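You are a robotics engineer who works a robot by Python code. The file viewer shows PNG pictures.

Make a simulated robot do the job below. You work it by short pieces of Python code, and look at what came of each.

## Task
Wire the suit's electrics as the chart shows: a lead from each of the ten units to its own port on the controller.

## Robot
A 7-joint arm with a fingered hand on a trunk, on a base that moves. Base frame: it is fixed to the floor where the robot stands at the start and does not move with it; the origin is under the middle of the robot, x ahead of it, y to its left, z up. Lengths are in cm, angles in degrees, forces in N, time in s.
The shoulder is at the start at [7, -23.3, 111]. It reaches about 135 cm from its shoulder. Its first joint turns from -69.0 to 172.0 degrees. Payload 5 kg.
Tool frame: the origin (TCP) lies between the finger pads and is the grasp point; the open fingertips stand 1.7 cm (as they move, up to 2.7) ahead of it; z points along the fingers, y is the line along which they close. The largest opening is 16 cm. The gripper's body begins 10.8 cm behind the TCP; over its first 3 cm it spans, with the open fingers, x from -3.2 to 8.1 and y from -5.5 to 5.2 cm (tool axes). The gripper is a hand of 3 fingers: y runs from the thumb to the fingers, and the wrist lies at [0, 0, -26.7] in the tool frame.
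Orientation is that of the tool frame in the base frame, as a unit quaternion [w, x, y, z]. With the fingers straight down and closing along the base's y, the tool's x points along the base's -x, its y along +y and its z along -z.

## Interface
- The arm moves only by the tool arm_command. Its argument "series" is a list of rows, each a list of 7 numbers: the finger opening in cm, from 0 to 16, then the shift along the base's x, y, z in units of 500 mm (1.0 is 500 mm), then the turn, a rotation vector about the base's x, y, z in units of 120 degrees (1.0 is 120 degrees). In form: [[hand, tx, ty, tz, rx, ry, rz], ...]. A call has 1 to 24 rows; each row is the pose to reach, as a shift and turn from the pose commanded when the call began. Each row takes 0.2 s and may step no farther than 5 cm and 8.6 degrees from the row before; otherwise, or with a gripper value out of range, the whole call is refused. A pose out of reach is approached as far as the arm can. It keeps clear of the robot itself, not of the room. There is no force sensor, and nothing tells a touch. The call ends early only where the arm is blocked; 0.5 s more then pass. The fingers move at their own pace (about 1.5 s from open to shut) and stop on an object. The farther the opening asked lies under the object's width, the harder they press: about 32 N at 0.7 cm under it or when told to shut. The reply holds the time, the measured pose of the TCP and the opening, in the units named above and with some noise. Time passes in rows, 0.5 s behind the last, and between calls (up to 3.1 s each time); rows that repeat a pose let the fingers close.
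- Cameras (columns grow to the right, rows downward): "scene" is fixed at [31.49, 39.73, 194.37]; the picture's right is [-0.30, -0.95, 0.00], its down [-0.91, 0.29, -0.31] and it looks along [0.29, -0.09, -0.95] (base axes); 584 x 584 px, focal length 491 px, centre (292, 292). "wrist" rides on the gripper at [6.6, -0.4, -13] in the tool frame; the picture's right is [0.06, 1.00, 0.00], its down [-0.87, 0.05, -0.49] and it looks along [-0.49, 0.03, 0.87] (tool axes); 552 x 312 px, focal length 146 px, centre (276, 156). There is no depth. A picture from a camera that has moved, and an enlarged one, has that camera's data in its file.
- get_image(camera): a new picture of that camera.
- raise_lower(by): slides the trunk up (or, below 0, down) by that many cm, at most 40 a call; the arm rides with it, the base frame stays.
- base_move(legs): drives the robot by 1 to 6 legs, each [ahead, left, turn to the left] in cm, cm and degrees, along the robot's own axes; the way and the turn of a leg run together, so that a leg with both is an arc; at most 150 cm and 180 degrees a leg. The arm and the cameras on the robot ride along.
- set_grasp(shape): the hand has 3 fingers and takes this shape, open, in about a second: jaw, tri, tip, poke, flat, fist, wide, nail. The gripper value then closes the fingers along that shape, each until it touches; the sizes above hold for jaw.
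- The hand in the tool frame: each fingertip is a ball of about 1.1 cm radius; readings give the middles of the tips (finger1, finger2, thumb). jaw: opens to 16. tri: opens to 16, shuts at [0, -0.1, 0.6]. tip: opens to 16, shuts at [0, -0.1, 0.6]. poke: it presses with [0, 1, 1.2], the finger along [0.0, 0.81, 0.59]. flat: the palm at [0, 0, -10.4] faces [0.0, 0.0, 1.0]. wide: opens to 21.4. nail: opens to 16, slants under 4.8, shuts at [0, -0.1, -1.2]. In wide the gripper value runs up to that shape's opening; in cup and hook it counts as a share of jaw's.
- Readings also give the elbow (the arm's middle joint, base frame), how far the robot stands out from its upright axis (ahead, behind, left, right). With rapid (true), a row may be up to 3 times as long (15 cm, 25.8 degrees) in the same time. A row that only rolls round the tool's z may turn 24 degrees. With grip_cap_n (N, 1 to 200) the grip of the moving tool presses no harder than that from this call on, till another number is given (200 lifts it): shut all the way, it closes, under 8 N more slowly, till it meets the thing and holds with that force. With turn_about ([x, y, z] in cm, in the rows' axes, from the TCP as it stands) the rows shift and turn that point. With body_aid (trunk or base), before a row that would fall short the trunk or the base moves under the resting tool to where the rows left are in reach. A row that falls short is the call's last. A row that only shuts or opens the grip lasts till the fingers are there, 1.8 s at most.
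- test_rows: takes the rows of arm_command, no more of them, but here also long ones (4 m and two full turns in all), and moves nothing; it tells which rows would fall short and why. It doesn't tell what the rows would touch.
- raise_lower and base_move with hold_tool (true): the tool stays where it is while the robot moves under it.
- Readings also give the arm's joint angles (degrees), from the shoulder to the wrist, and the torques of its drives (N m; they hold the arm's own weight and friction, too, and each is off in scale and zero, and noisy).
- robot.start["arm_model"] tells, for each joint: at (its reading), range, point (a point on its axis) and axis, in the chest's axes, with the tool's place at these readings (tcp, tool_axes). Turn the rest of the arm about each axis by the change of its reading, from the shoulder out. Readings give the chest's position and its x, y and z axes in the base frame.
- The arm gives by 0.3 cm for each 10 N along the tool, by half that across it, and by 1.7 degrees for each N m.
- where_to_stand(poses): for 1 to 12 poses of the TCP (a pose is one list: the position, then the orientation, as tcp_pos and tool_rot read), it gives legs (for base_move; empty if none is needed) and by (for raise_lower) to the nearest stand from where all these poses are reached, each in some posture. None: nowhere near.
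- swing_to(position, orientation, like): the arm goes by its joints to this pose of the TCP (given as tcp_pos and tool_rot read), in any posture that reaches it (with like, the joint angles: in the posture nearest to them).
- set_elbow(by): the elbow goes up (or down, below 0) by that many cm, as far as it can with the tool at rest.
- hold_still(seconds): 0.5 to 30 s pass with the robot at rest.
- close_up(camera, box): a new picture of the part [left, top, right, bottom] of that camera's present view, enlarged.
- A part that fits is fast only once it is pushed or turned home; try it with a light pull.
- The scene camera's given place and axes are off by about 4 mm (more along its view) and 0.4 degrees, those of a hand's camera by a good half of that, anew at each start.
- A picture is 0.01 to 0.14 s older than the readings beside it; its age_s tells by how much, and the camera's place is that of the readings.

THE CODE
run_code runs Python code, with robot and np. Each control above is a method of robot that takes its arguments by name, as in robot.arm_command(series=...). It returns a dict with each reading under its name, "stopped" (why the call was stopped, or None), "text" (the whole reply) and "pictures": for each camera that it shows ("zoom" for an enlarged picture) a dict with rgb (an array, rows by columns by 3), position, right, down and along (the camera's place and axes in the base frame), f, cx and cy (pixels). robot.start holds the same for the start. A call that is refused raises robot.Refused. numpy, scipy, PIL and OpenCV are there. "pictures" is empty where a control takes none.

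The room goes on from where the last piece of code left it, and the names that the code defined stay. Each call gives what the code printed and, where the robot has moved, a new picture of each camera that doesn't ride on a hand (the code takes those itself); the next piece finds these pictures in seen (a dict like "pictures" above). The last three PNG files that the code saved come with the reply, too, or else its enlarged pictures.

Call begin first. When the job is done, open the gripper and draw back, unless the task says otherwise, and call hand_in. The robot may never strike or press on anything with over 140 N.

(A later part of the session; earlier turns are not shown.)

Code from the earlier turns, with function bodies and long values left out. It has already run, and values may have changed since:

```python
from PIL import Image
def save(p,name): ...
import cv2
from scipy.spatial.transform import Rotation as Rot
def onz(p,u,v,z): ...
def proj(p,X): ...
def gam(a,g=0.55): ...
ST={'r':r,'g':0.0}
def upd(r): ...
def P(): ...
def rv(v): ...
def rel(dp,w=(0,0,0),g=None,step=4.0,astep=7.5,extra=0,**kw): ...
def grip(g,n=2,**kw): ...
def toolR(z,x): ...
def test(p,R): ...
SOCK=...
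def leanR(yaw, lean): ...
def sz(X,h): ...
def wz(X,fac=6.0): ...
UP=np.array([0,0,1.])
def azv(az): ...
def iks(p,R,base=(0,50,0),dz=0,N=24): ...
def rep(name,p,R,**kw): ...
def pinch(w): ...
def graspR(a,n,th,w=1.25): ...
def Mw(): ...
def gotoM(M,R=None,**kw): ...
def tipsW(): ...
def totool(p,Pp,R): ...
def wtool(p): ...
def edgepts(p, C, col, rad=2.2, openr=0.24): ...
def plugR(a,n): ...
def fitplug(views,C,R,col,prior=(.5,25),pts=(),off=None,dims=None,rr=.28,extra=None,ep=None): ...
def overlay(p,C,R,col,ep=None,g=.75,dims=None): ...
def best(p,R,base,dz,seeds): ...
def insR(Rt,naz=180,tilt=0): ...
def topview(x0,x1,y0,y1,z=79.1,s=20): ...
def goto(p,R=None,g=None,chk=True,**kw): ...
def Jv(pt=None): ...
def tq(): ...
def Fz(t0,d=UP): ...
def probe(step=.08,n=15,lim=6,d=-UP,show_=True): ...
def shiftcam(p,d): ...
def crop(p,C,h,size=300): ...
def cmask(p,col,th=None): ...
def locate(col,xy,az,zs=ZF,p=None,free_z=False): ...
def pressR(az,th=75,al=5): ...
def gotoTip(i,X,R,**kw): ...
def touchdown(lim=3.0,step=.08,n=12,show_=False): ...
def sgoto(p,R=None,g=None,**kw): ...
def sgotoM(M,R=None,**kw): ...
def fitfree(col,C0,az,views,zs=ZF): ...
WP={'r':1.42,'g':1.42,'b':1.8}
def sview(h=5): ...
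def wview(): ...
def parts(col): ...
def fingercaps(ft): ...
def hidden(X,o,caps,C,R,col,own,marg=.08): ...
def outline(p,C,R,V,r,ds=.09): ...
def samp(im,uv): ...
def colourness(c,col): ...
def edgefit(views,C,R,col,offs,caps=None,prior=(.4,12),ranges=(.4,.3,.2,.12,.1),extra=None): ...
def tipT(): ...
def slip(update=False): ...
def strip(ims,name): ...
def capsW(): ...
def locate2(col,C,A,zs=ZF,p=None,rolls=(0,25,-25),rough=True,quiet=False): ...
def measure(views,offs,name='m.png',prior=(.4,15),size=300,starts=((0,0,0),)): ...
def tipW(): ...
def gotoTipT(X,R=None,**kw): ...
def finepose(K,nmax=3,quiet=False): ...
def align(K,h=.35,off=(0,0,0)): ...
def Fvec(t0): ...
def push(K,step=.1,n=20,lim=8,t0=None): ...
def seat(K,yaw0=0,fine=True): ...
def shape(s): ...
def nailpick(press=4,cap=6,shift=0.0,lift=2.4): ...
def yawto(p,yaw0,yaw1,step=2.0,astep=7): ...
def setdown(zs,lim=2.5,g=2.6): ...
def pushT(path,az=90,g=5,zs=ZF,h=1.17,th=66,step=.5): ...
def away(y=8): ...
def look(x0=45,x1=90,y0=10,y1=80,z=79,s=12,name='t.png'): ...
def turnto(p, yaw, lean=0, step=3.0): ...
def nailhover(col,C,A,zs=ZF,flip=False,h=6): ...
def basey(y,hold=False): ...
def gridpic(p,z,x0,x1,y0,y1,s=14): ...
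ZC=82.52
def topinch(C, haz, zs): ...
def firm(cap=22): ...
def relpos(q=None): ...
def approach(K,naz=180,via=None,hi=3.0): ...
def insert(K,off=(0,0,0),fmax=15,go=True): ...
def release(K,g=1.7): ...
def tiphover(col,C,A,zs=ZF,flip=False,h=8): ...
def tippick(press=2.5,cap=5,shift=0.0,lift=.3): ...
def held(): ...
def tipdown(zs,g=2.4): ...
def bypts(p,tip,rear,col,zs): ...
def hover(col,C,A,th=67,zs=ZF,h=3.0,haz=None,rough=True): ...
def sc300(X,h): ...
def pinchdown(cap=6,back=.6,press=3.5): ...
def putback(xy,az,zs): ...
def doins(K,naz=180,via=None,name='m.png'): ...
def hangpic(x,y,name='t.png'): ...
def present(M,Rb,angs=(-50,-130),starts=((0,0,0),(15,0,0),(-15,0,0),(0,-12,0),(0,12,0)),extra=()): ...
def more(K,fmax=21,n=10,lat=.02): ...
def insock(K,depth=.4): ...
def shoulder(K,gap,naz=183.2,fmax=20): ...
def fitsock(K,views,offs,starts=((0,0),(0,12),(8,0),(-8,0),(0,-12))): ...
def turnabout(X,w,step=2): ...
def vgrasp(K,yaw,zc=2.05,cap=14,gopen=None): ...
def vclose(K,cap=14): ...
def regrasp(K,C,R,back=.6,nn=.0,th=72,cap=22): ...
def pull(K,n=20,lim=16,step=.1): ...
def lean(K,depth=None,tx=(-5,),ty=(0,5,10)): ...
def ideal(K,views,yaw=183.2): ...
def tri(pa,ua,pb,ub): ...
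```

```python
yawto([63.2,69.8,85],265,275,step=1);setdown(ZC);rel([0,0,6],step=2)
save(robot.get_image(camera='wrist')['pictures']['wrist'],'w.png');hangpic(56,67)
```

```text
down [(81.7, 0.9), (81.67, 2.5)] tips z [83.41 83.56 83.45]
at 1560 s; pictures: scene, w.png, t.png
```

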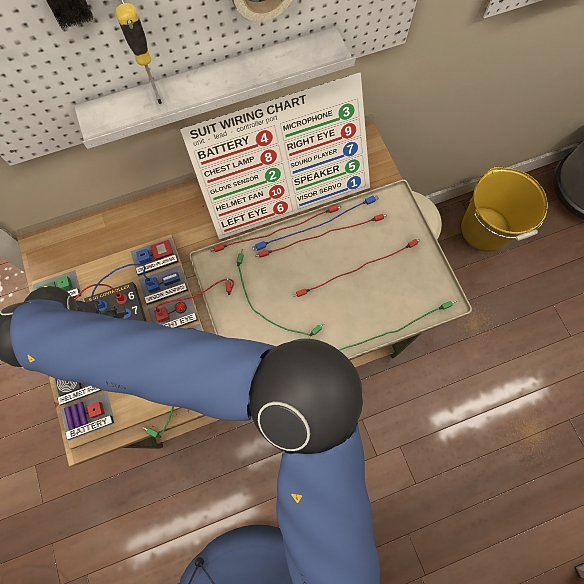

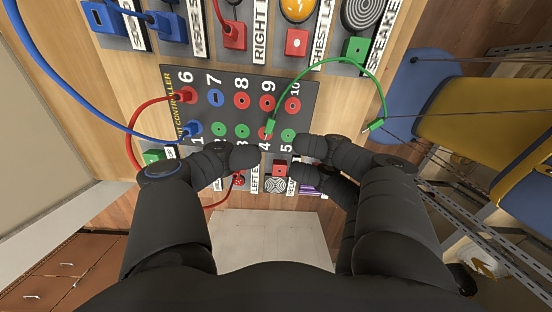

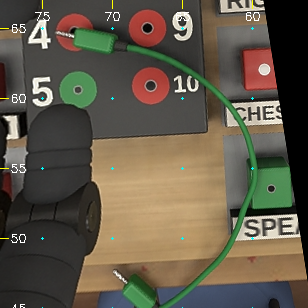

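```python
look(38,62,55,85,z=79,s=25);save(wz([45.5,68.5,79],3),'w.png')
```

```text
at 1560 s; pictures: t.png, w.png
```

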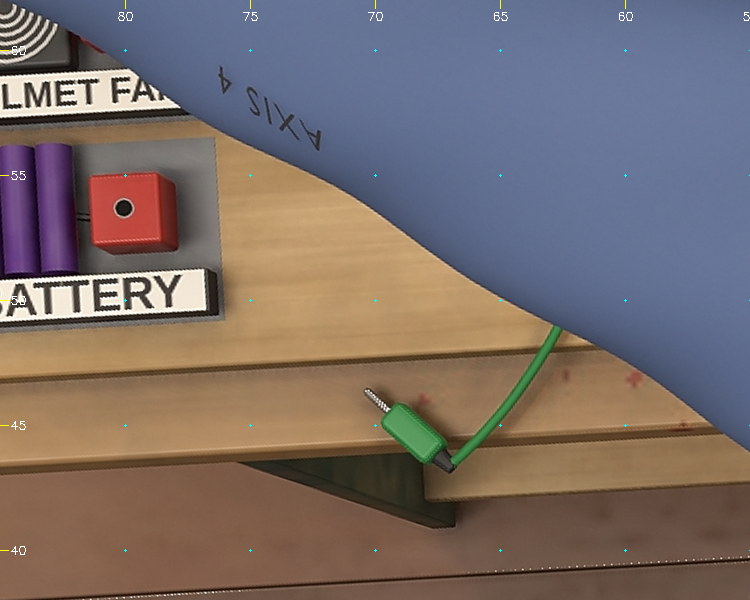

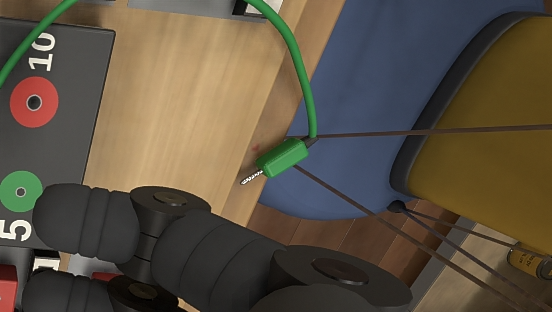

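```python
w=wz([64,70.7,83.1],4);C,A=locate2('g',[64,70.7],78,ZC,p=w)
ST['nail']=dict(col='g',C=C,A=A,zs=ZC,flip=True,roll=ST['roll']);l=ST['loc']
assert abs(C[0]-64)<1.2 and abs(C[1]-70.7)<1.5 and abs(A-78)<15
goto([C[0],C[1],ZC+5],leanR(A+180,0),g=3.5,step=2.5)
w=wz(C,5);C,A=locate2('g',C,A,ZC,p=w,rough=False);ST['nail'].update(C=C,A=A,roll=ST['roll'])
a=nailpick(press=3);grip(0,2,grip_cap_n=8)
strip([l,ST['loc'],a],'m.png');save(robot.get_image(camera='wrist')['pictures']['wrist'],'w.png')
```

```text
plug g [64.08 70.24 83.18] az 78.1 roll -2 err 0.036
plug g [64.08 70.33 83.22] az 78.4 roll -5 err 0.030
nail [(81.69, 1.9), (81.67, 3.8)] tips over floor [1.01 0.92 1.11] width 1.06 0.93
at 1570 s; pictures: scene, m.png, w.png
```

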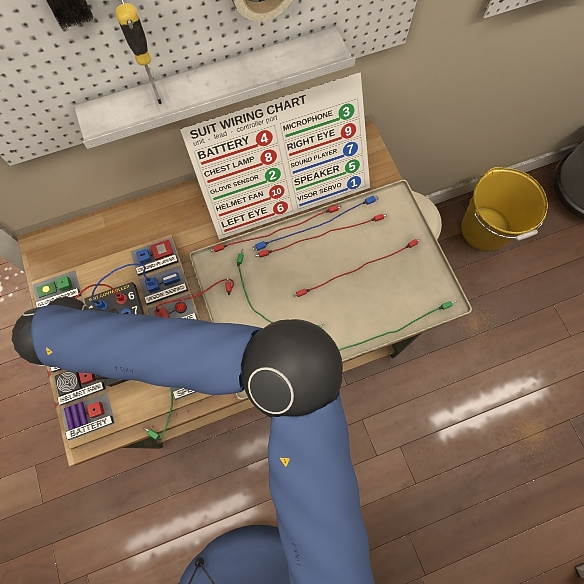

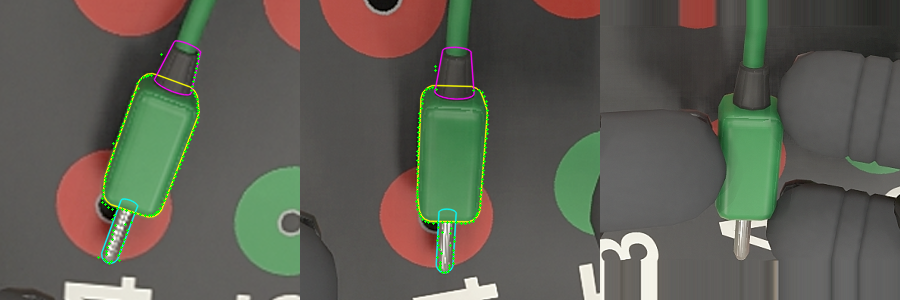

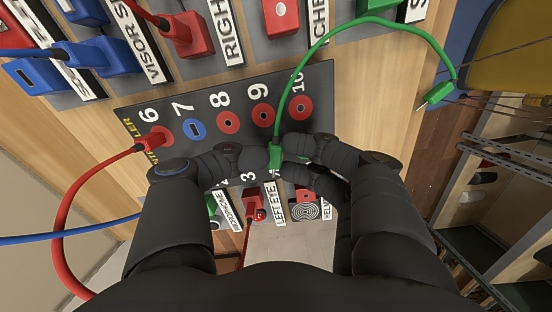

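```python
y0=C_=A+180
yawto([61,70,93],y0,240,step=1.5);yawto([56,69,103],240,200,step=1.5);yawto([55,68,112],200,180,step=1.2)
upd(robot.hold_still(seconds=2));hangpic(52,69);save(robot.get_image(camera='wrist')['pictures']['wrist'],'w.png');strip([held()],'m.png')
```

```text
at 1578 s; pictures: scene, t.png, w.png, m.png
```

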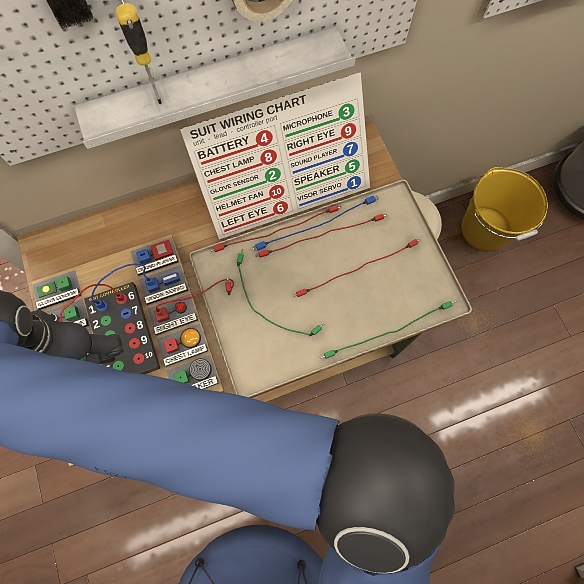

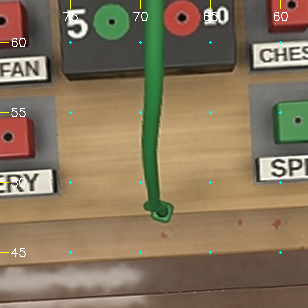

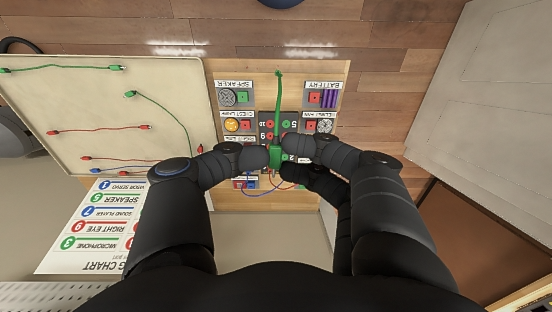

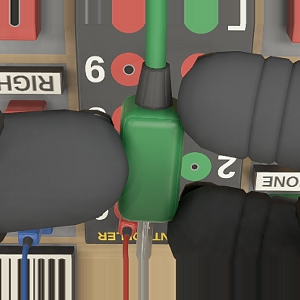

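```python
rel([0,0,2.5],step=1);yawto([57.2,78.6,114],180,255,step=.8,astep=4);sgoto([57.2,78.6,109.8],leanR(255,0),step=.7);upd(robot.hold_still(seconds=2))
hangpic(55,71)
```

```text
at 1588 s; pictures: scene, t.png
```

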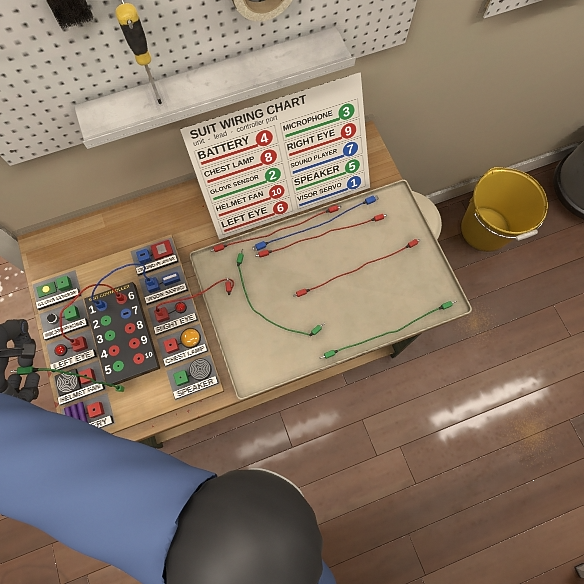

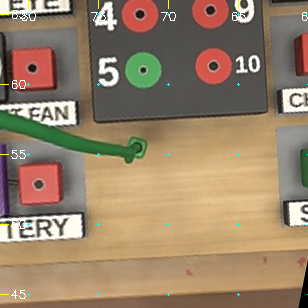

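```python
rel([0,-.5,-2.0],step=.4);rel([0.3,-2.5,-3],step=.5);rel([0.5,-3,-3],step=.6);hangpic(55,69,'a.png')
rel([1,-3,-4],step=.7);hangpic(55,69,'b.png');print(P())
```

```text
[58.97 69.58 97.95]
at 1596 s; pictures: scene, a.png, b.png
```

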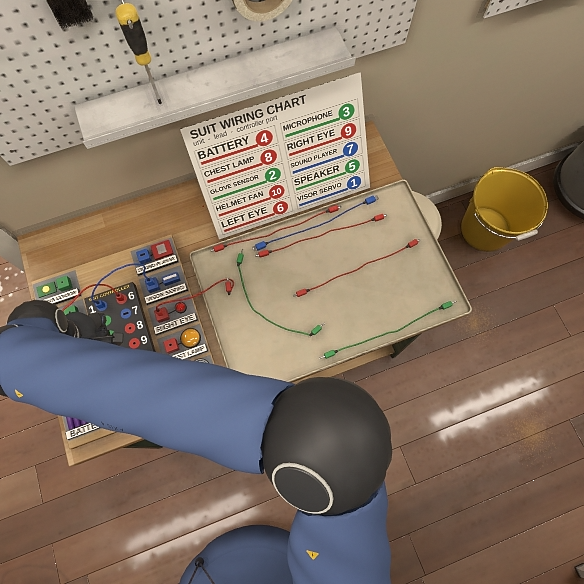

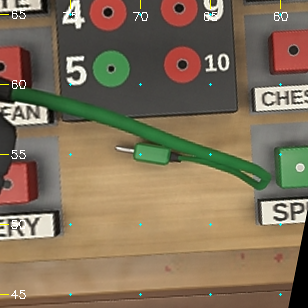

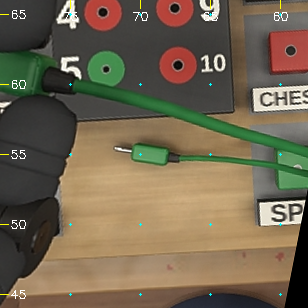

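```python
sgoto([61.5,70,92],leanR(255,0),step=.7);hangpic(56,66,'a.png')
sgoto([62.8,70,86],leanR(252,0),step=.7);upd(robot.hold_still(seconds=1));save(robot.get_image(camera='wrist')['pictures']['wrist'],'w.png');hangpic(56,66,'b.png')
```

```text
at 1602 s; pictures: scene, a.png, w.png, b.png
```

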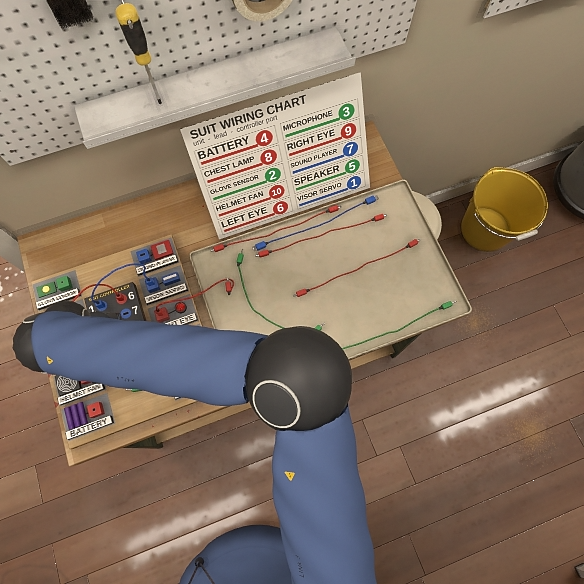

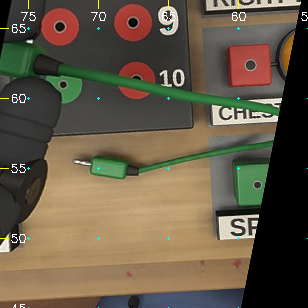

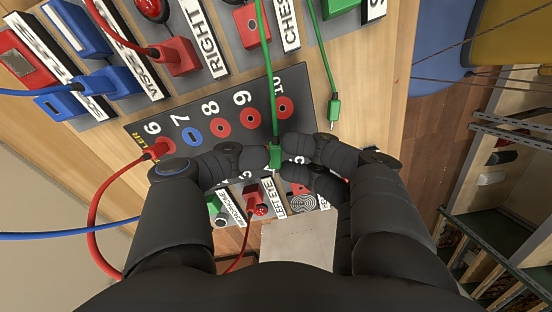

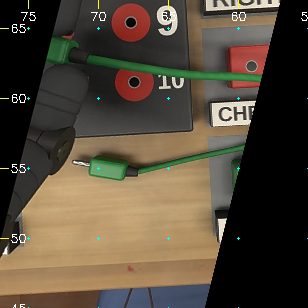

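```python
sgoto([63.1,70,84.5],leanR(258,0),step=.7);setdown(ZC);upd(robot.hold_still(seconds=1.5))
save(robot.get_image(camera='wrist')['pictures']['wrist'],'w.png');hangpic(56,66,'b.png')
```

```text
down [(81.64, 2.1), (81.62, 6.0)] tips z [83.42 83.42 83.48]
at 1615 s; pictures: scene, w.png, b.png
```

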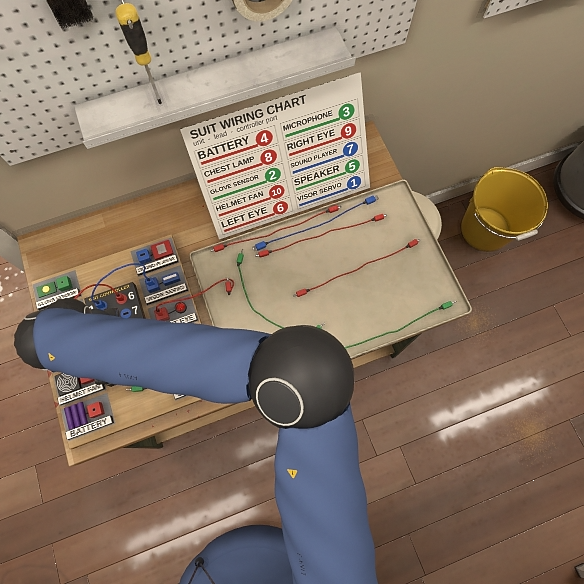

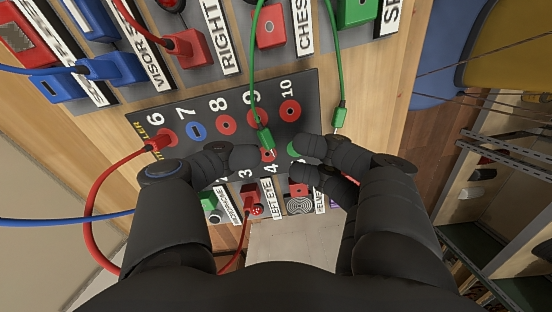

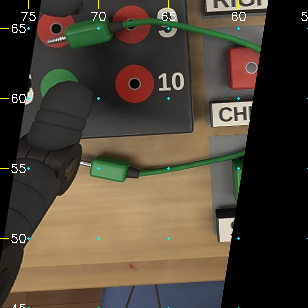

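```python
w=wz([64.3,70,83.1],4);C,A=locate2('g',[64.3,70],103,ZC,p=w);l=ST['loc']
topinch(C,94,ZC);C,A=hover('g',C,A,zs=ZC,haz=min(A,95),rough=False)
strip([l,ST['loc']],'m.png');save(robot.get_image(camera='wrist')['pictures']['wrist'],'w.png');print(ST['r']['joint angles'])
```

```text
plug g [64.26 69.38 83.39] az 102.9 roll -35 err 0.028
plug g [64.34 69.22 83.4 ] az 102.8 roll -34 err 0.030
[89.0, 47.6, -92.7, 102.9, -25.8, 32.4, 135.7]
at 1628 s; pictures: scene, m.png, w.png
```

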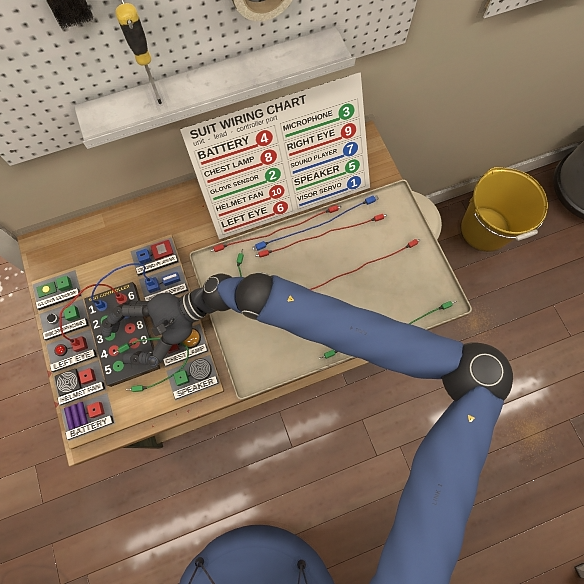

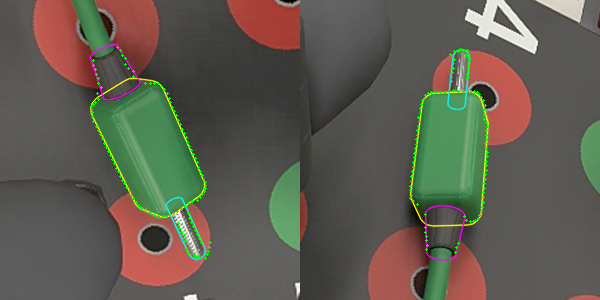

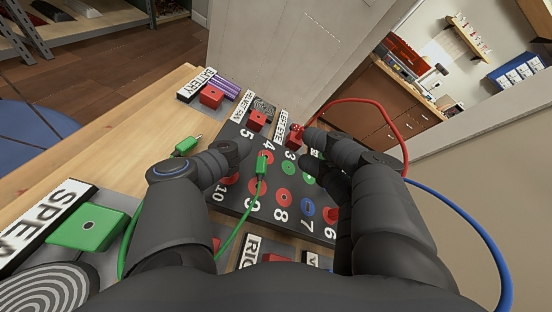

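```python
pinchdown(back=.6);a=ST['pre'];b=gam(crop(wz(Mw(),6),Mw(),3.2,300)['rgb'],.75)
strip([ST['loc'],a,b],'m.png')
```

```text
corr [0.14 0.05] floor [(83.72, 3.2), (83.72, 6.6)] M [64.38 68.82 83.62] now [64.54 68.79 83.54] tips z [83.54 83.65] [[1.5, 1.27, 0.69], [-1.56, 1.61, 0.65], [-0.04, -1.4, 0.37]]
at 1638 s; pictures: scene, m.png
```

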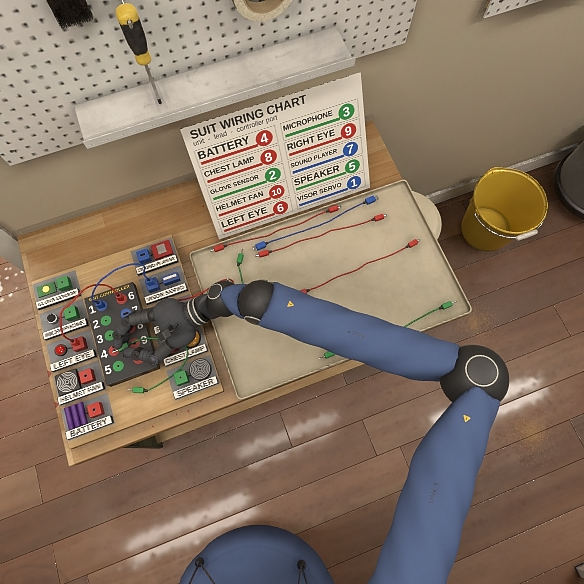

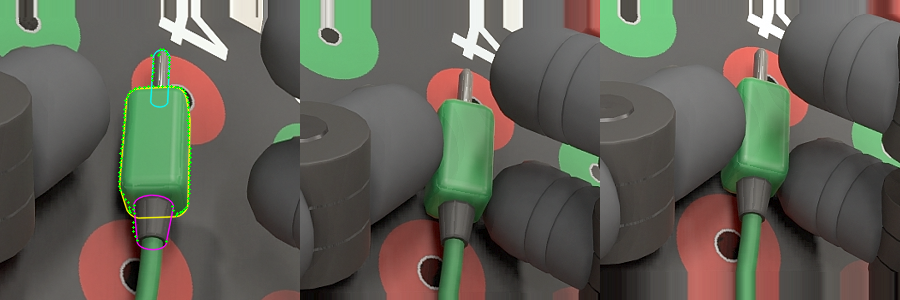

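```python
firm();rel([-1,-1,7],step=1.5)
R0_=graspR(azv(90),UP,67,WP['g'])
pics=present(np.array([61.5,65.5,94.5]),R0_,angs=(-65,-125));strip(pics,'m.png')
```

```text
held [[1.52, 0.76, 0.41], [-1.51, 1.42, 0.59], [0.06, -1.19, 0.3]]
tip [0.22 0.52 3.87] moved [-0.03  0.35  0.13] axis [0.4  0.09 0.91] turn [-1. -1. -2.] offs [ 0.06 -0.   -0.04 -0.02  0.   -0.  ] sd [0.04 0.02 0.04 2.76 0.39 0.57] 
 in plug frame (a,b,n): G [0.05 0.95 2.39] F [-0.67 -1.38  0.23] T [-0.76  1.6   0.68]
at 1650 s; pictures: scene, m.png
```

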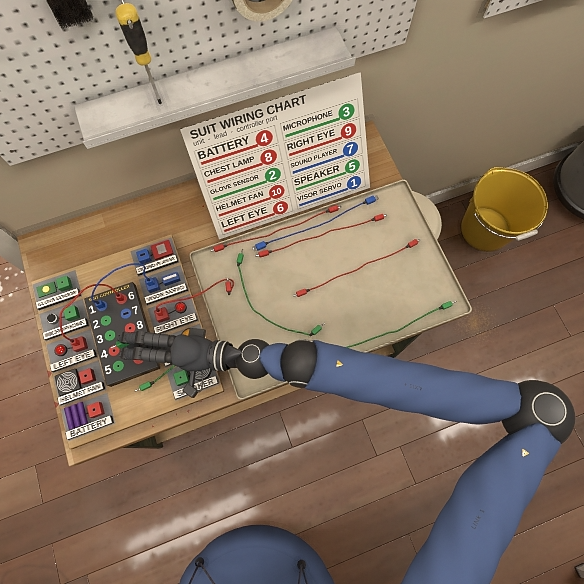

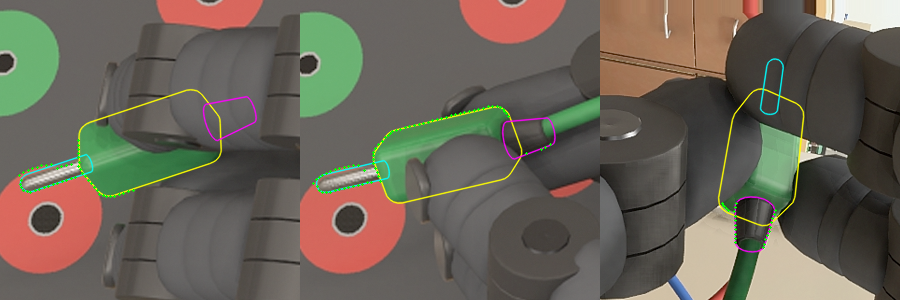

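```python
a_=approach('2',180,via=[65,71,91]);strip(a_,'m.png');save(robot.get_image(camera='wrist')['pictures']['wrist'],'w.png');print(ST['r']['joint angles'])
```

```text
in-hand change [ 0.07  0.02  0.03  0.14 -2.5   0.71] tip [0.05 0.04 0.18]
[117.5, 18.3, -111.5, 101.9, -63.7, -3.1, 59.2]
at 1656 s; pictures: scene, m.png, w.png
```

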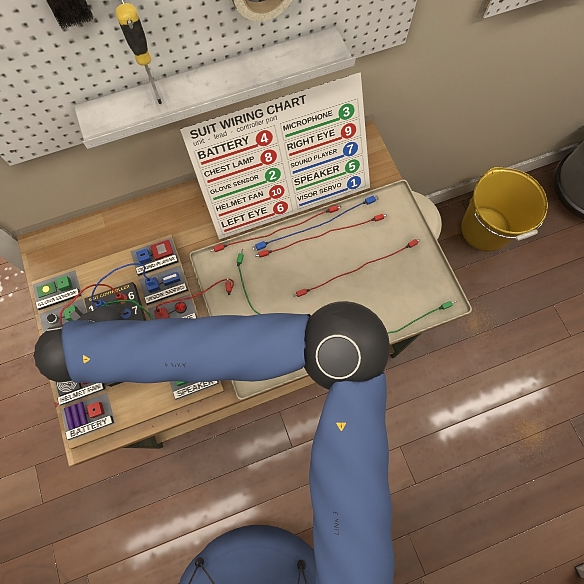

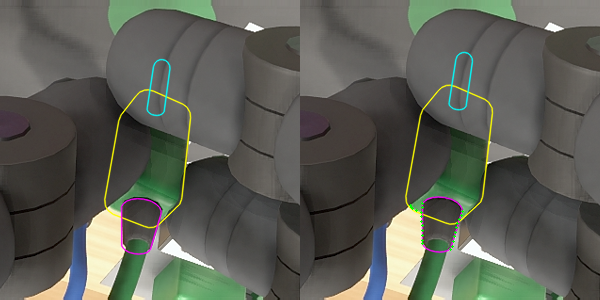

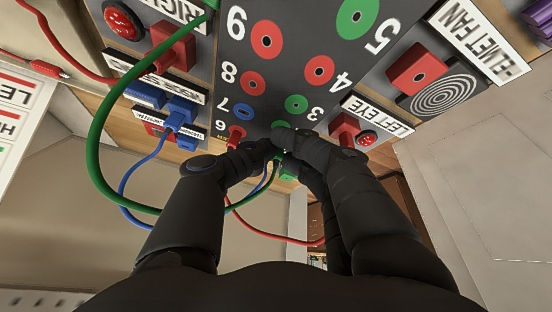

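```python
st=insert('2');strip([ST['ins']],'m.png')
```

```text
fine ['3', '7', '8', '4', '9', '5', 'fan'] [0.08 0.03 0.04] cost 1.5
 err [-0.05 -0.07 -0.58]
 fine ['3', '7', '8', '4', '9', '5'] [ 0.05 -0.09 -0.  ] cost 1.6
 err [ 0.04  0.09 -0.03]
-0.15:2 0.08:1 0.07:3 0.20:2 0.29:2 (s0.00) 0.40:3 0.45:4 (s0.02) 0.53:4 0.53:5 (s0.05) 0.89:5 0.92:5 (s0.05) 0.94:5 0.98:6 (s0.06) 1.05:9 (s0.07) 1.13:11 (s0.09) 1.13:11 (s0.09) 1.29:9 (s0.08) 1.34:9 (s0.08) 1.58:9 (s0.08) 1.59:13 (s0.09) 1.60:14 (s0.11) 1.61:16 (s0.12) | home F [-2.6 -1.4 16.5] [[1.49, 0.12, 0.29], [-1.49, 1.55, 0.83], [0.0, -0.89, 0.29]]
at 1669 s; pictures: scene, m.png
```

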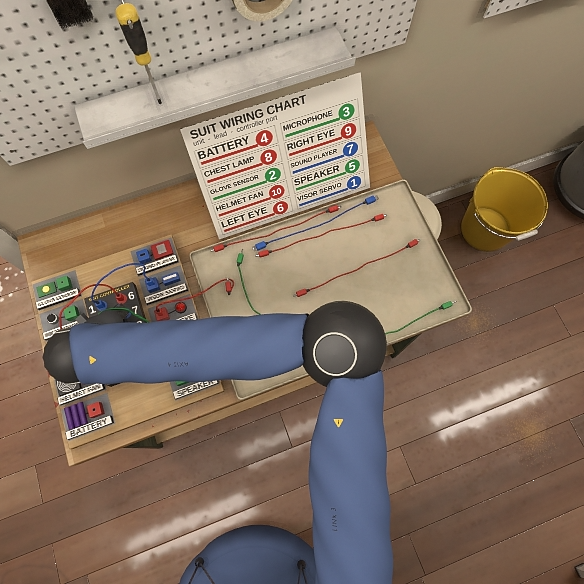

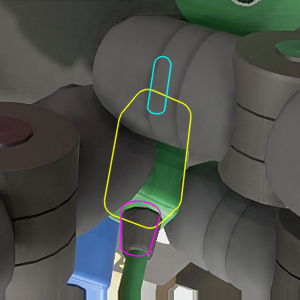

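```python
p=release('2');w1=wz(SOCK['2']+[0,0,1.5],6);save(robot.get_image(camera='wrist')['pictures']['wrist'],'w.png')
strip([p,cv2.resize(ideal('2',[w1],180)[0],(300,300))],'m.png')
```

```text
seat 2 gap -0.11 +- 0.04 xy [ 0.02 -0.04] tilt [-0.4  0.9]
at 1674 s; pictures: scene, w.png, m.png
```

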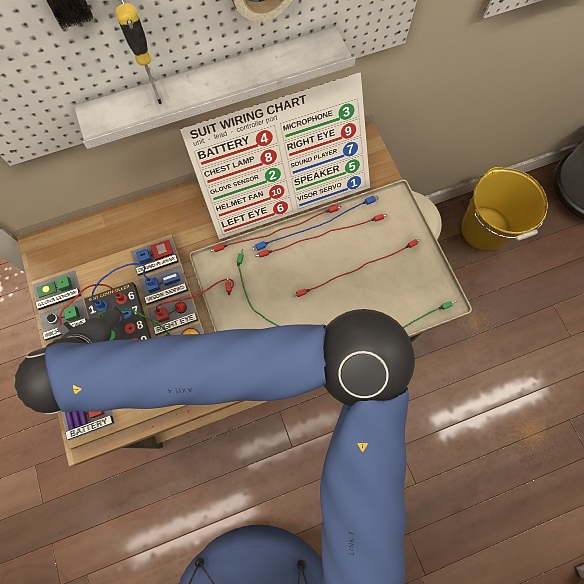

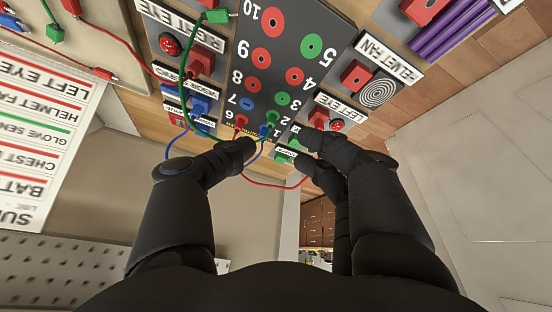

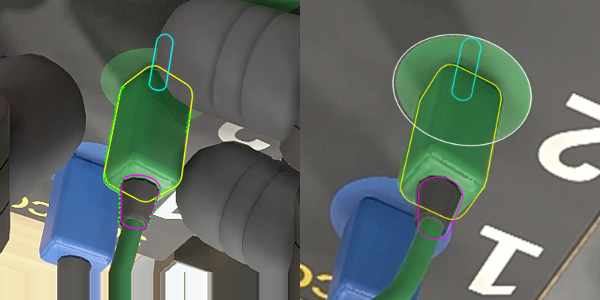

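```python
rel([-3,0,8],step=2);w1=wz([62,61,83],3);away(8);look(42,94,40,92,z=82,s=16);save(sz([62,61,83],7),'m.png');save(w1,'w.png')
```

```text
at 1679 s; pictures: scene, t.png, m.png, w.png
```

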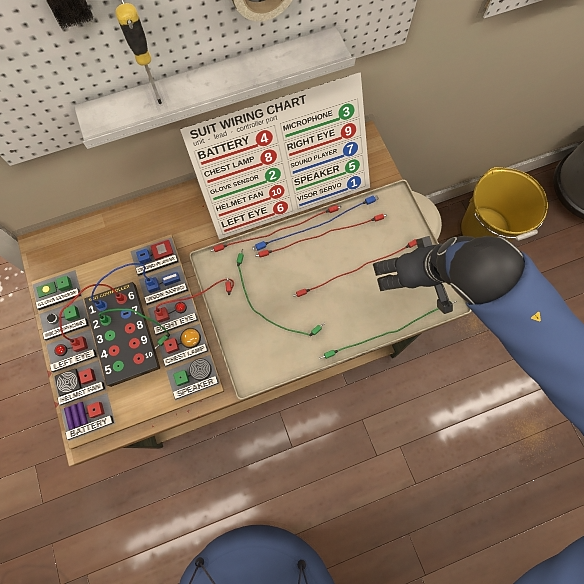

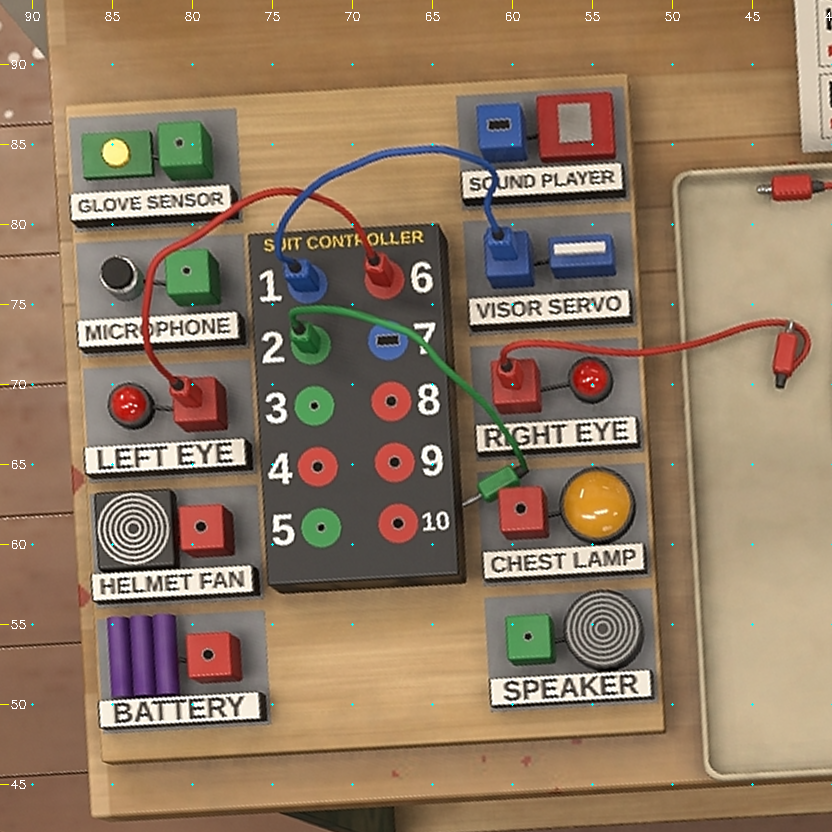

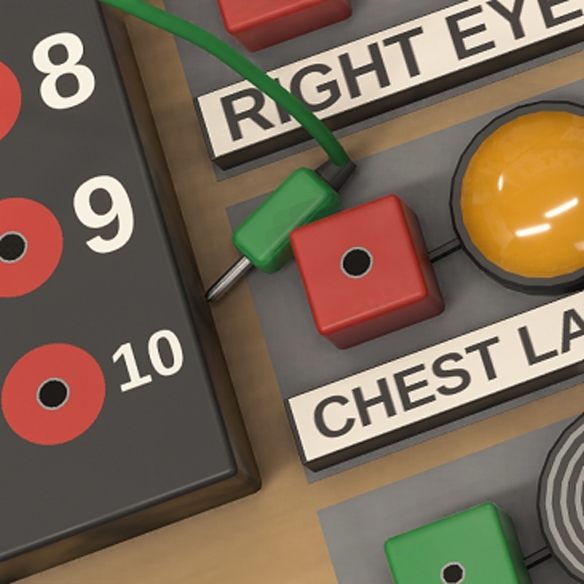

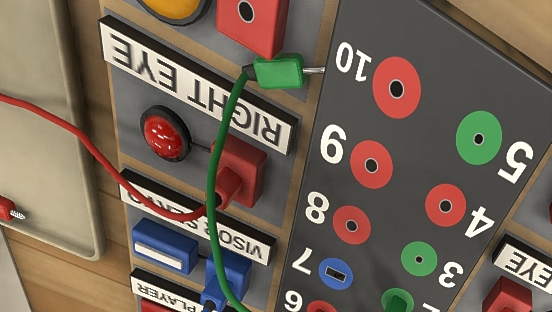

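```python
S=sz([67,64,86],10);save(S,'m.png')
m=cmask(S,'g');mw=cmask(w1,'g');Image.fromarray((m*255).astype(np.uint8)).save('a.png')
```

```text
at 1679 s; pictures: m.png, a.png
```

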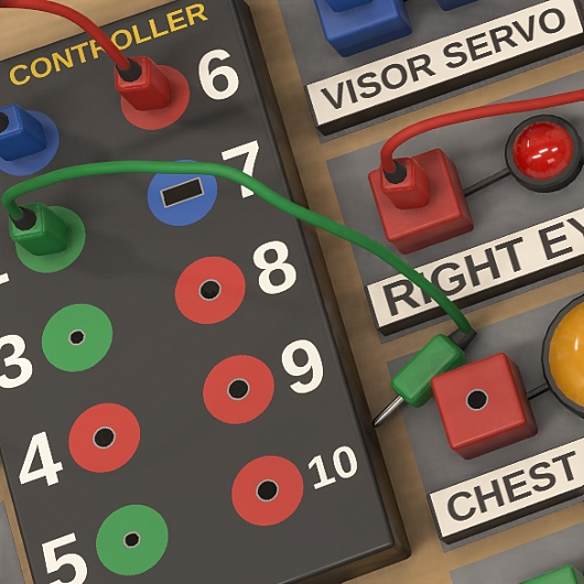

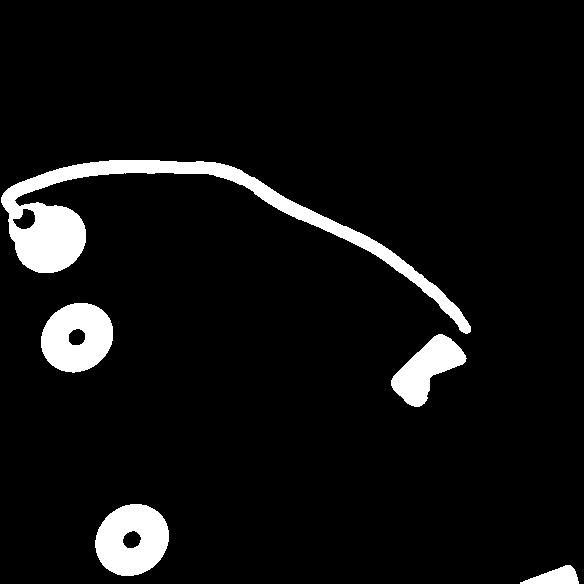

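```python
def cord3(S,uvs,W,col,z0=79,z1=98):
    m=cv2.distanceTransform(cmask(W,col).astype(np.uint8),cv2.DIST_L2,3);out=[]
    for uv in uvs:
        zs=np.arange(z0,z1,.05);X=np.array([onz(S,*uv,z) for z in zs]);q=proj(W,X);ok=(q[:,0]>0)&(q[:,0]<m.shape[1]-1)&(q[:,1]>0)&(q[:,1]<m.shape[0]-1)
        v=np.where(ok,m[np.clip(q[:,1].astype(int),0,m.shape[0]-1),np.clip(q[:,0].astype(int),0,m.shape[1]-1)],0)>0
        e=np.diff(np.r_[0,v.astype(int),0]);runs=list(zip(np.nonzero(e>0)[0],np.nonzero(e<0)[0]))
        print(uv,[(X[(a+b)//2].round(1).tolist(),round((b-a)*.05,1)) for a,b in runs])
def flatR(az,th=72):
    a=azv(az);t=np.radians(th);return toolR(np.sin(t)*a-np.cos(t)*UP,UP)
shape('tip');grip(4,1);turnto([58,50,102],140,20,step=4)
Rc=flatR(50,70);sgoto([59,52,93],Rc,step=3);print(ST['r']['joint angles'])
W=wz([66,62,87],2.5);save(W,'w.png')
cord3(S,[(465,326),(445,303),(420,280),(385,252),(340,230),(290,207),(240,176),(190,167),(130,166),(70,174)],W,'g')
```

```text
[32.3, 30.8, 4.2, 129.3, -83.7, -16.8, 172.6]
(465, 326) [([65.2, 59.4, 80.9], np.float64(1.1)), ([64.8, 59.2, 82.2], np.float64(0.3)), ([61.0, 57.0, 95.1], np.float64(3.0))]
(445, 303) [([66.3, 60.0, 80.7], np.float64(0.2)), ([65.7, 59.6, 82.7], np.float64(1.9)), ([62.4, 57.7, 93.4], np.float64(0.4)), ([62.0, 57.5, 94.7], np.float64(0.4)), ([61.7, 57.3, 95.8], np.float64(1.5))]
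(420, 280) [([66.1, 59.9, 84.8], np.float64(3.8)), ([62.5, 57.8, 96.2], np.float64(0.4)), ([62.2, 57.6, 97.0], np.float64(0.4))]
(385, 252) [([66.7, 60.4, 87.1], np.float64(5.2)), ([65.5, 59.6, 90.8], np.float64(0.7)), ([64.0, 58.8, 95.1], np.float64(0.4)), ([63.5, 58.5, 96.8], np.float64(0.4))]
(340, 230) [([67.3, 61.3, 88.8], np.float64(6.9)), ([65.4, 60.1, 94.6], np.float64(0.0)), ([64.9, 59.8, 96.0], np.float64(0.5))]
(290, 207) [([68.1, 62.4, 90.3], np.float64(7.0)), ([66.4, 61.3, 95.1], np.float64(0.7))]
(240, 176) [([68.8, 63.2, 92.5], np.float64(2.8))]
(190, 167) [([72.0, 66.3, 86.2], np.float64(1.2)), ([70.7, 65.4, 89.6], np.float64(4.6)), ([69.3, 64.5, 93.2], np.float64(1.0))]
(130, 166) [([74.4, 69.4, 81.7], np.float64(5.5)), ([70.1, 66.5, 92.8], np.float64(0.6))]
(70, 174) [([71.8, 69.4, 89.3], np.float64(0.2)), ([71.5, 69.1, 90.1], np.float64(0.2)), ([70.9, 68.7, 91.7], np.float64(0.7))]
at 1689 s; pictures: scene, w.png
```

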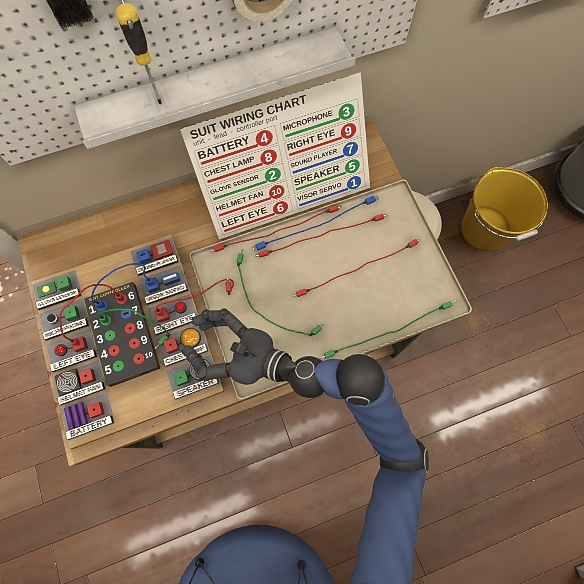

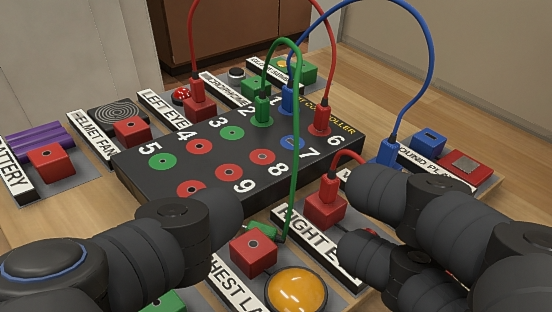

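```python
cord3(S,[(465,326),(445,303),(420,280),(385,252),(340,230),(290,207),(240,176)],w1,'g')
for p in ([66,60,87],[66,60,94],[61,68,92],[58,66,89]):print(p,test(np.array(p,float),Rc)[:150])
print(ST['r']['robot x, y, heading'],[j['range'] for j in robot.start['arm_model']['joints']] if 'joints' in robot.start['arm_model'] else robot.start['arm_model'].keys())
```

```text
(465, 326) [([65.7, 59.7, 79.2], np.float64(0.6)), ([65.3, 59.5, 80.8], np.float64(1.0))]
(445, 303) [([65.6, 59.6, 82.9], np.float64(0.9))]
(420, 280) [([66.1, 59.9, 84.8], np.float64(0.9))]
(385, 252) [([66.6, 60.3, 87.3], np.float64(0.8))]
(340, 230) [([67.0, 61.1, 89.7], np.float64(0.8))]
(290, 207) [([67.6, 62.1, 91.7], np.float64(0.7))]
(240, 176) [([68.7, 63.1, 92.9], np.float64(0.6))]
[66, 60, 87] every row is in reach
fingertips at the last pose, as now bent (base frame): [[69.0, 58.9, 88.2], [68.4, 58.1, 85.4], [63.9, 62.5, 86.8]]
[66, 60, 94] every row is in reach
fingertips at the last pose, as now bent (base frame): [[69.0, 58.9, 95.2], [68.4, 58.1, 92.4], [63.9, 62.5, 93.8]]
[61, 68, 92] would fall short: row 1 (row 1: joint 5, 7 at its end (1 is at the shoulder); short by 12.2 cm and 1.0 degrees; another posture of the arm reaches the
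[58, 66, 89] would fall short: row 1 (row 1: joint 5, 7 at its end (1 is at the shoulder); short by 7.3 cm and 1.0 degrees; another posture of the arm reaches the 
[-15.05, 66.3, 0.1] dict_keys(['at', 'range', 'point', 'axis', 'slides', 'tcp', 'tool_axes'])
at 1689 s; pictures: scene
```

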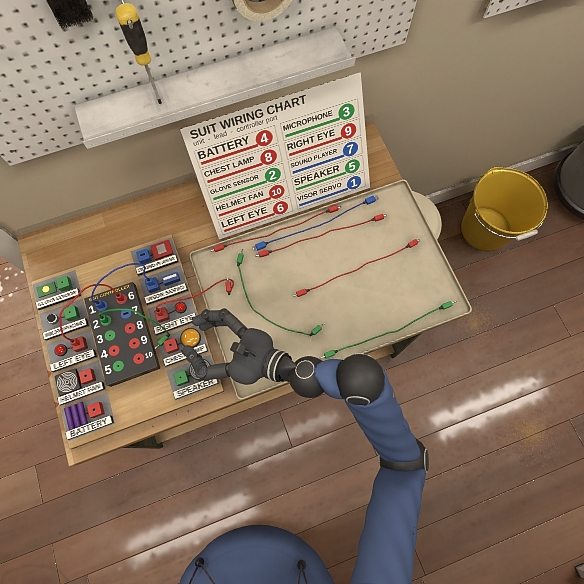

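```python
print(robot.start['arm_model']['range'])
rel([0,-4,10],step=3)
def quat(R):q=Rot.from_matrix(R).as_quat();return [float(q[3]),float(q[0]),float(q[1]),float(q[2])]
def swing(p,R,like):return upd(robot.swing_to(position=[float(v) for v in p],orientation=quat(R),like=like))
swing([60,45,104],graspR(azv(80),UP,67,1.42),[89,47,-92,103,-26,32,136]);print(ST['r']['joint angles'],P())
def rollR(az,th,ro):R=flatR(az,th);return R@rv([0,0,ro])
print(Rot.from_matrix(flatR(80,67).T@graspR(azv(80),UP,67,1.42)).as_rotvec(degrees=True))
for az,ro in ((50,-25),(50,-12),(60,-12),(60,0)):
    print(az,ro,[test(np.array(p,float),rollR(az,67,ro))[:60] for p in ([66,60,87],[61,68,93])])
```

```text
[[-66.0, 170.0], [-23.0, 147.0], [-147.0, 147.0], [2.0, 144.0], [-84.0, 84.0], [-115.0, 115.0], [-172.0, 172.0]]
[96.6, 71.2, -81.4, 112.0, -36.6, 36.0, 145.4] [ 60.1   45.08 104.07]
[ -2.72  -0.61 -25.22]
50 -25 ['every row is in reach\nfingertips at the last pose, as now be', 'every row is in reach\nfingertips at the last pose, as now be']
50 -12 ['every row is in reach\nfingertips at the last pose, as now be', 'every row is in reach\nfingertips at the last pose, as now be']
60 -12 ['every row is in reach\nfingertips at the last pose, as now be', 'every row is in reach\nfingertips at the last pose, as now be']
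60 0 ['every row is in reach\nfingertips at the last pose, as now be', 'every row is in reach\nfingertips at the last pose, as now be']
at 1695 s; pictures: scene
```

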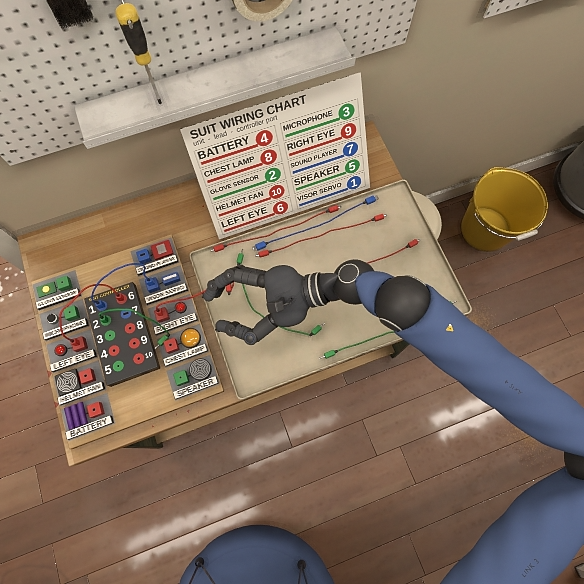

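```python
Rc=rollR(55,67,-10);G_=np.array([66.5,60.2,86.9]);z=Rc[:,2]
sgoto(G_-z*9+UP*5,Rc,g=2.4,step=3);sgoto(G_-z*5,Rc,step=2)
a=gam(crop(wz(G_,5),G_,4,300)['rgb'],.75)
sgoto(G_-z*.6,Rc,step=1);W=wz(G_,5);q=crop(W,G_,4,300);b=gam(q['rgb'],.75);cv2.circle(b,(150,150),3,(255,255,0))
strip([a,b,sc300(G_,5)],'m.png');print(ST['r']['joint angles'],tipsW())
```

```text
[82.1, 59.5, -84.9, 120.4, -23.5, -7.7, 168.2] [[68.83 59.67 88.84]
 [68.61 58.36 86.08]
 [64.65 61.33 86.81]]
at 1699 s; pictures: scene, m.png
```

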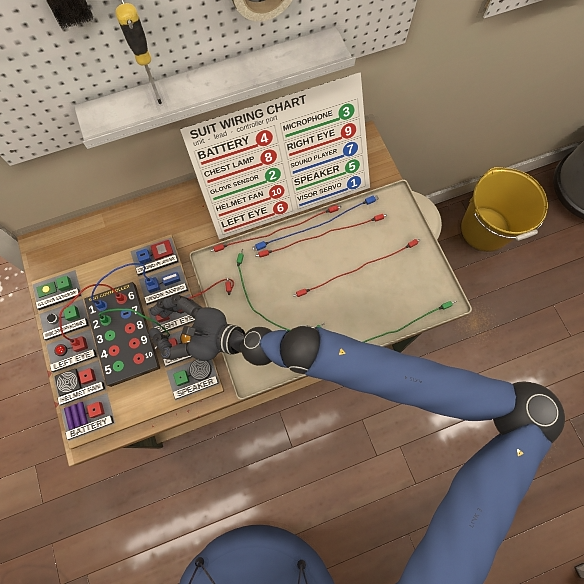

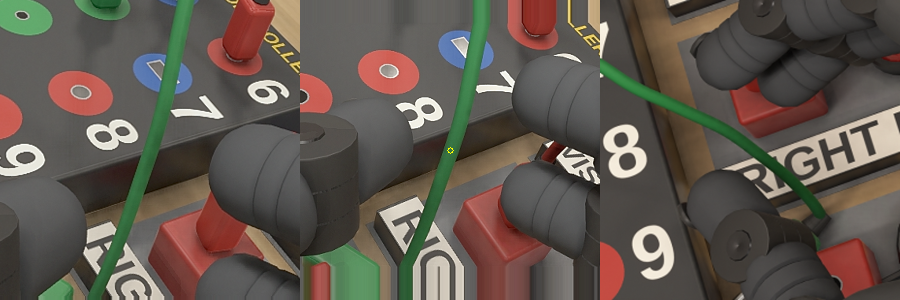

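```python
rel(z*.25);grip(0,4,grip_cap_n=5);print(ST['r']['fingertips'])
a=gam(crop(wz(G_,5),G_,4,300)['rgb'],.75)
rel([-.5,-.3,3],step=.7);b=gam(crop(wz(P(),4),P(),5,300)['rgb'],.75);c=sc300([64,60,83],6)
strip([a,b,c],'m.png');print(ST['r']['fingertips']);save(robot.get_image(camera='wrist')['pictures']['wrist'],'w.png')
```

```text
[[1.44, 0.62, 0.7], [-1.46, 0.8, 0.7], [-0.02, -0.98, 0.62]]
[[1.44, 0.62, 0.7], [-1.46, 0.94, 0.71], [0.0, -0.93, 0.58]]
at 1704 s; pictures: scene, m.png, w.png
```

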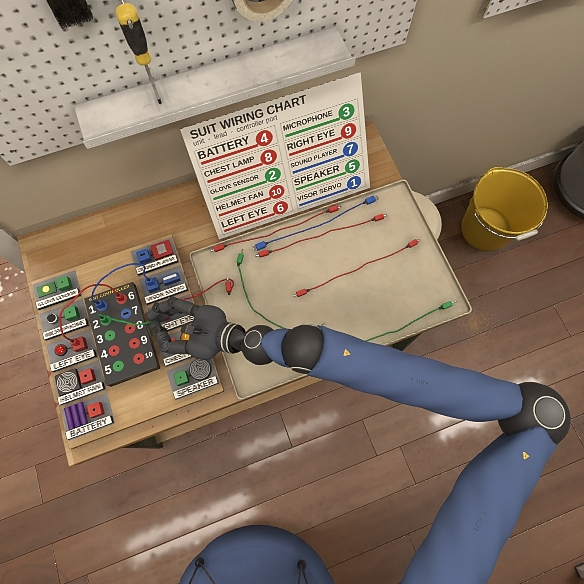

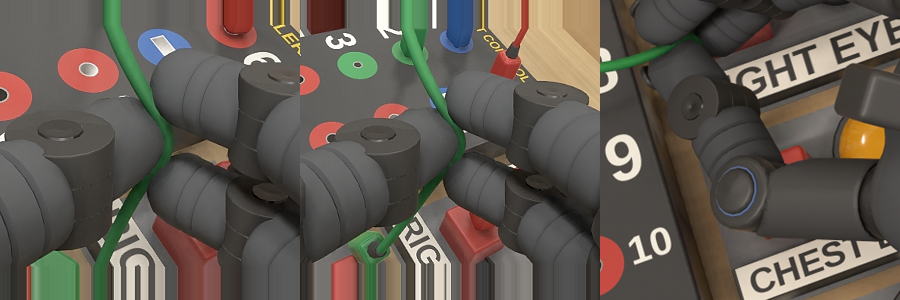

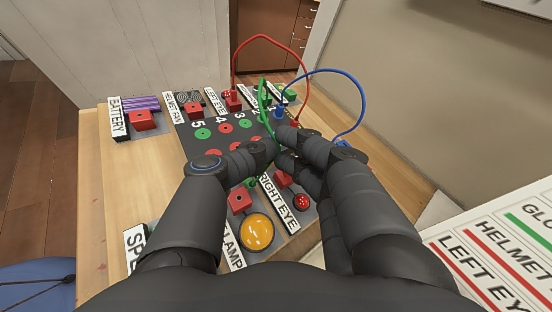

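```python
rel([0,1.5,5.3],step=.8);rel([-1,3.5,0],step=.8);upd(robot.hold_still(seconds=1.5))
print(P(),ST['r']['joint angles'])
W=wz(P()+[-1,-1,-7],3);save(W,'w.png');S=sz(P()+[-1,0,-7],8);save(S,'m.png')
```

```text
[64.99 64.47 95.51] [66.8, 50.0, -52.3, 122.2, -47.5, -13.5, 172.9]
at 1709 s; pictures: scene, w.png, m.png
```

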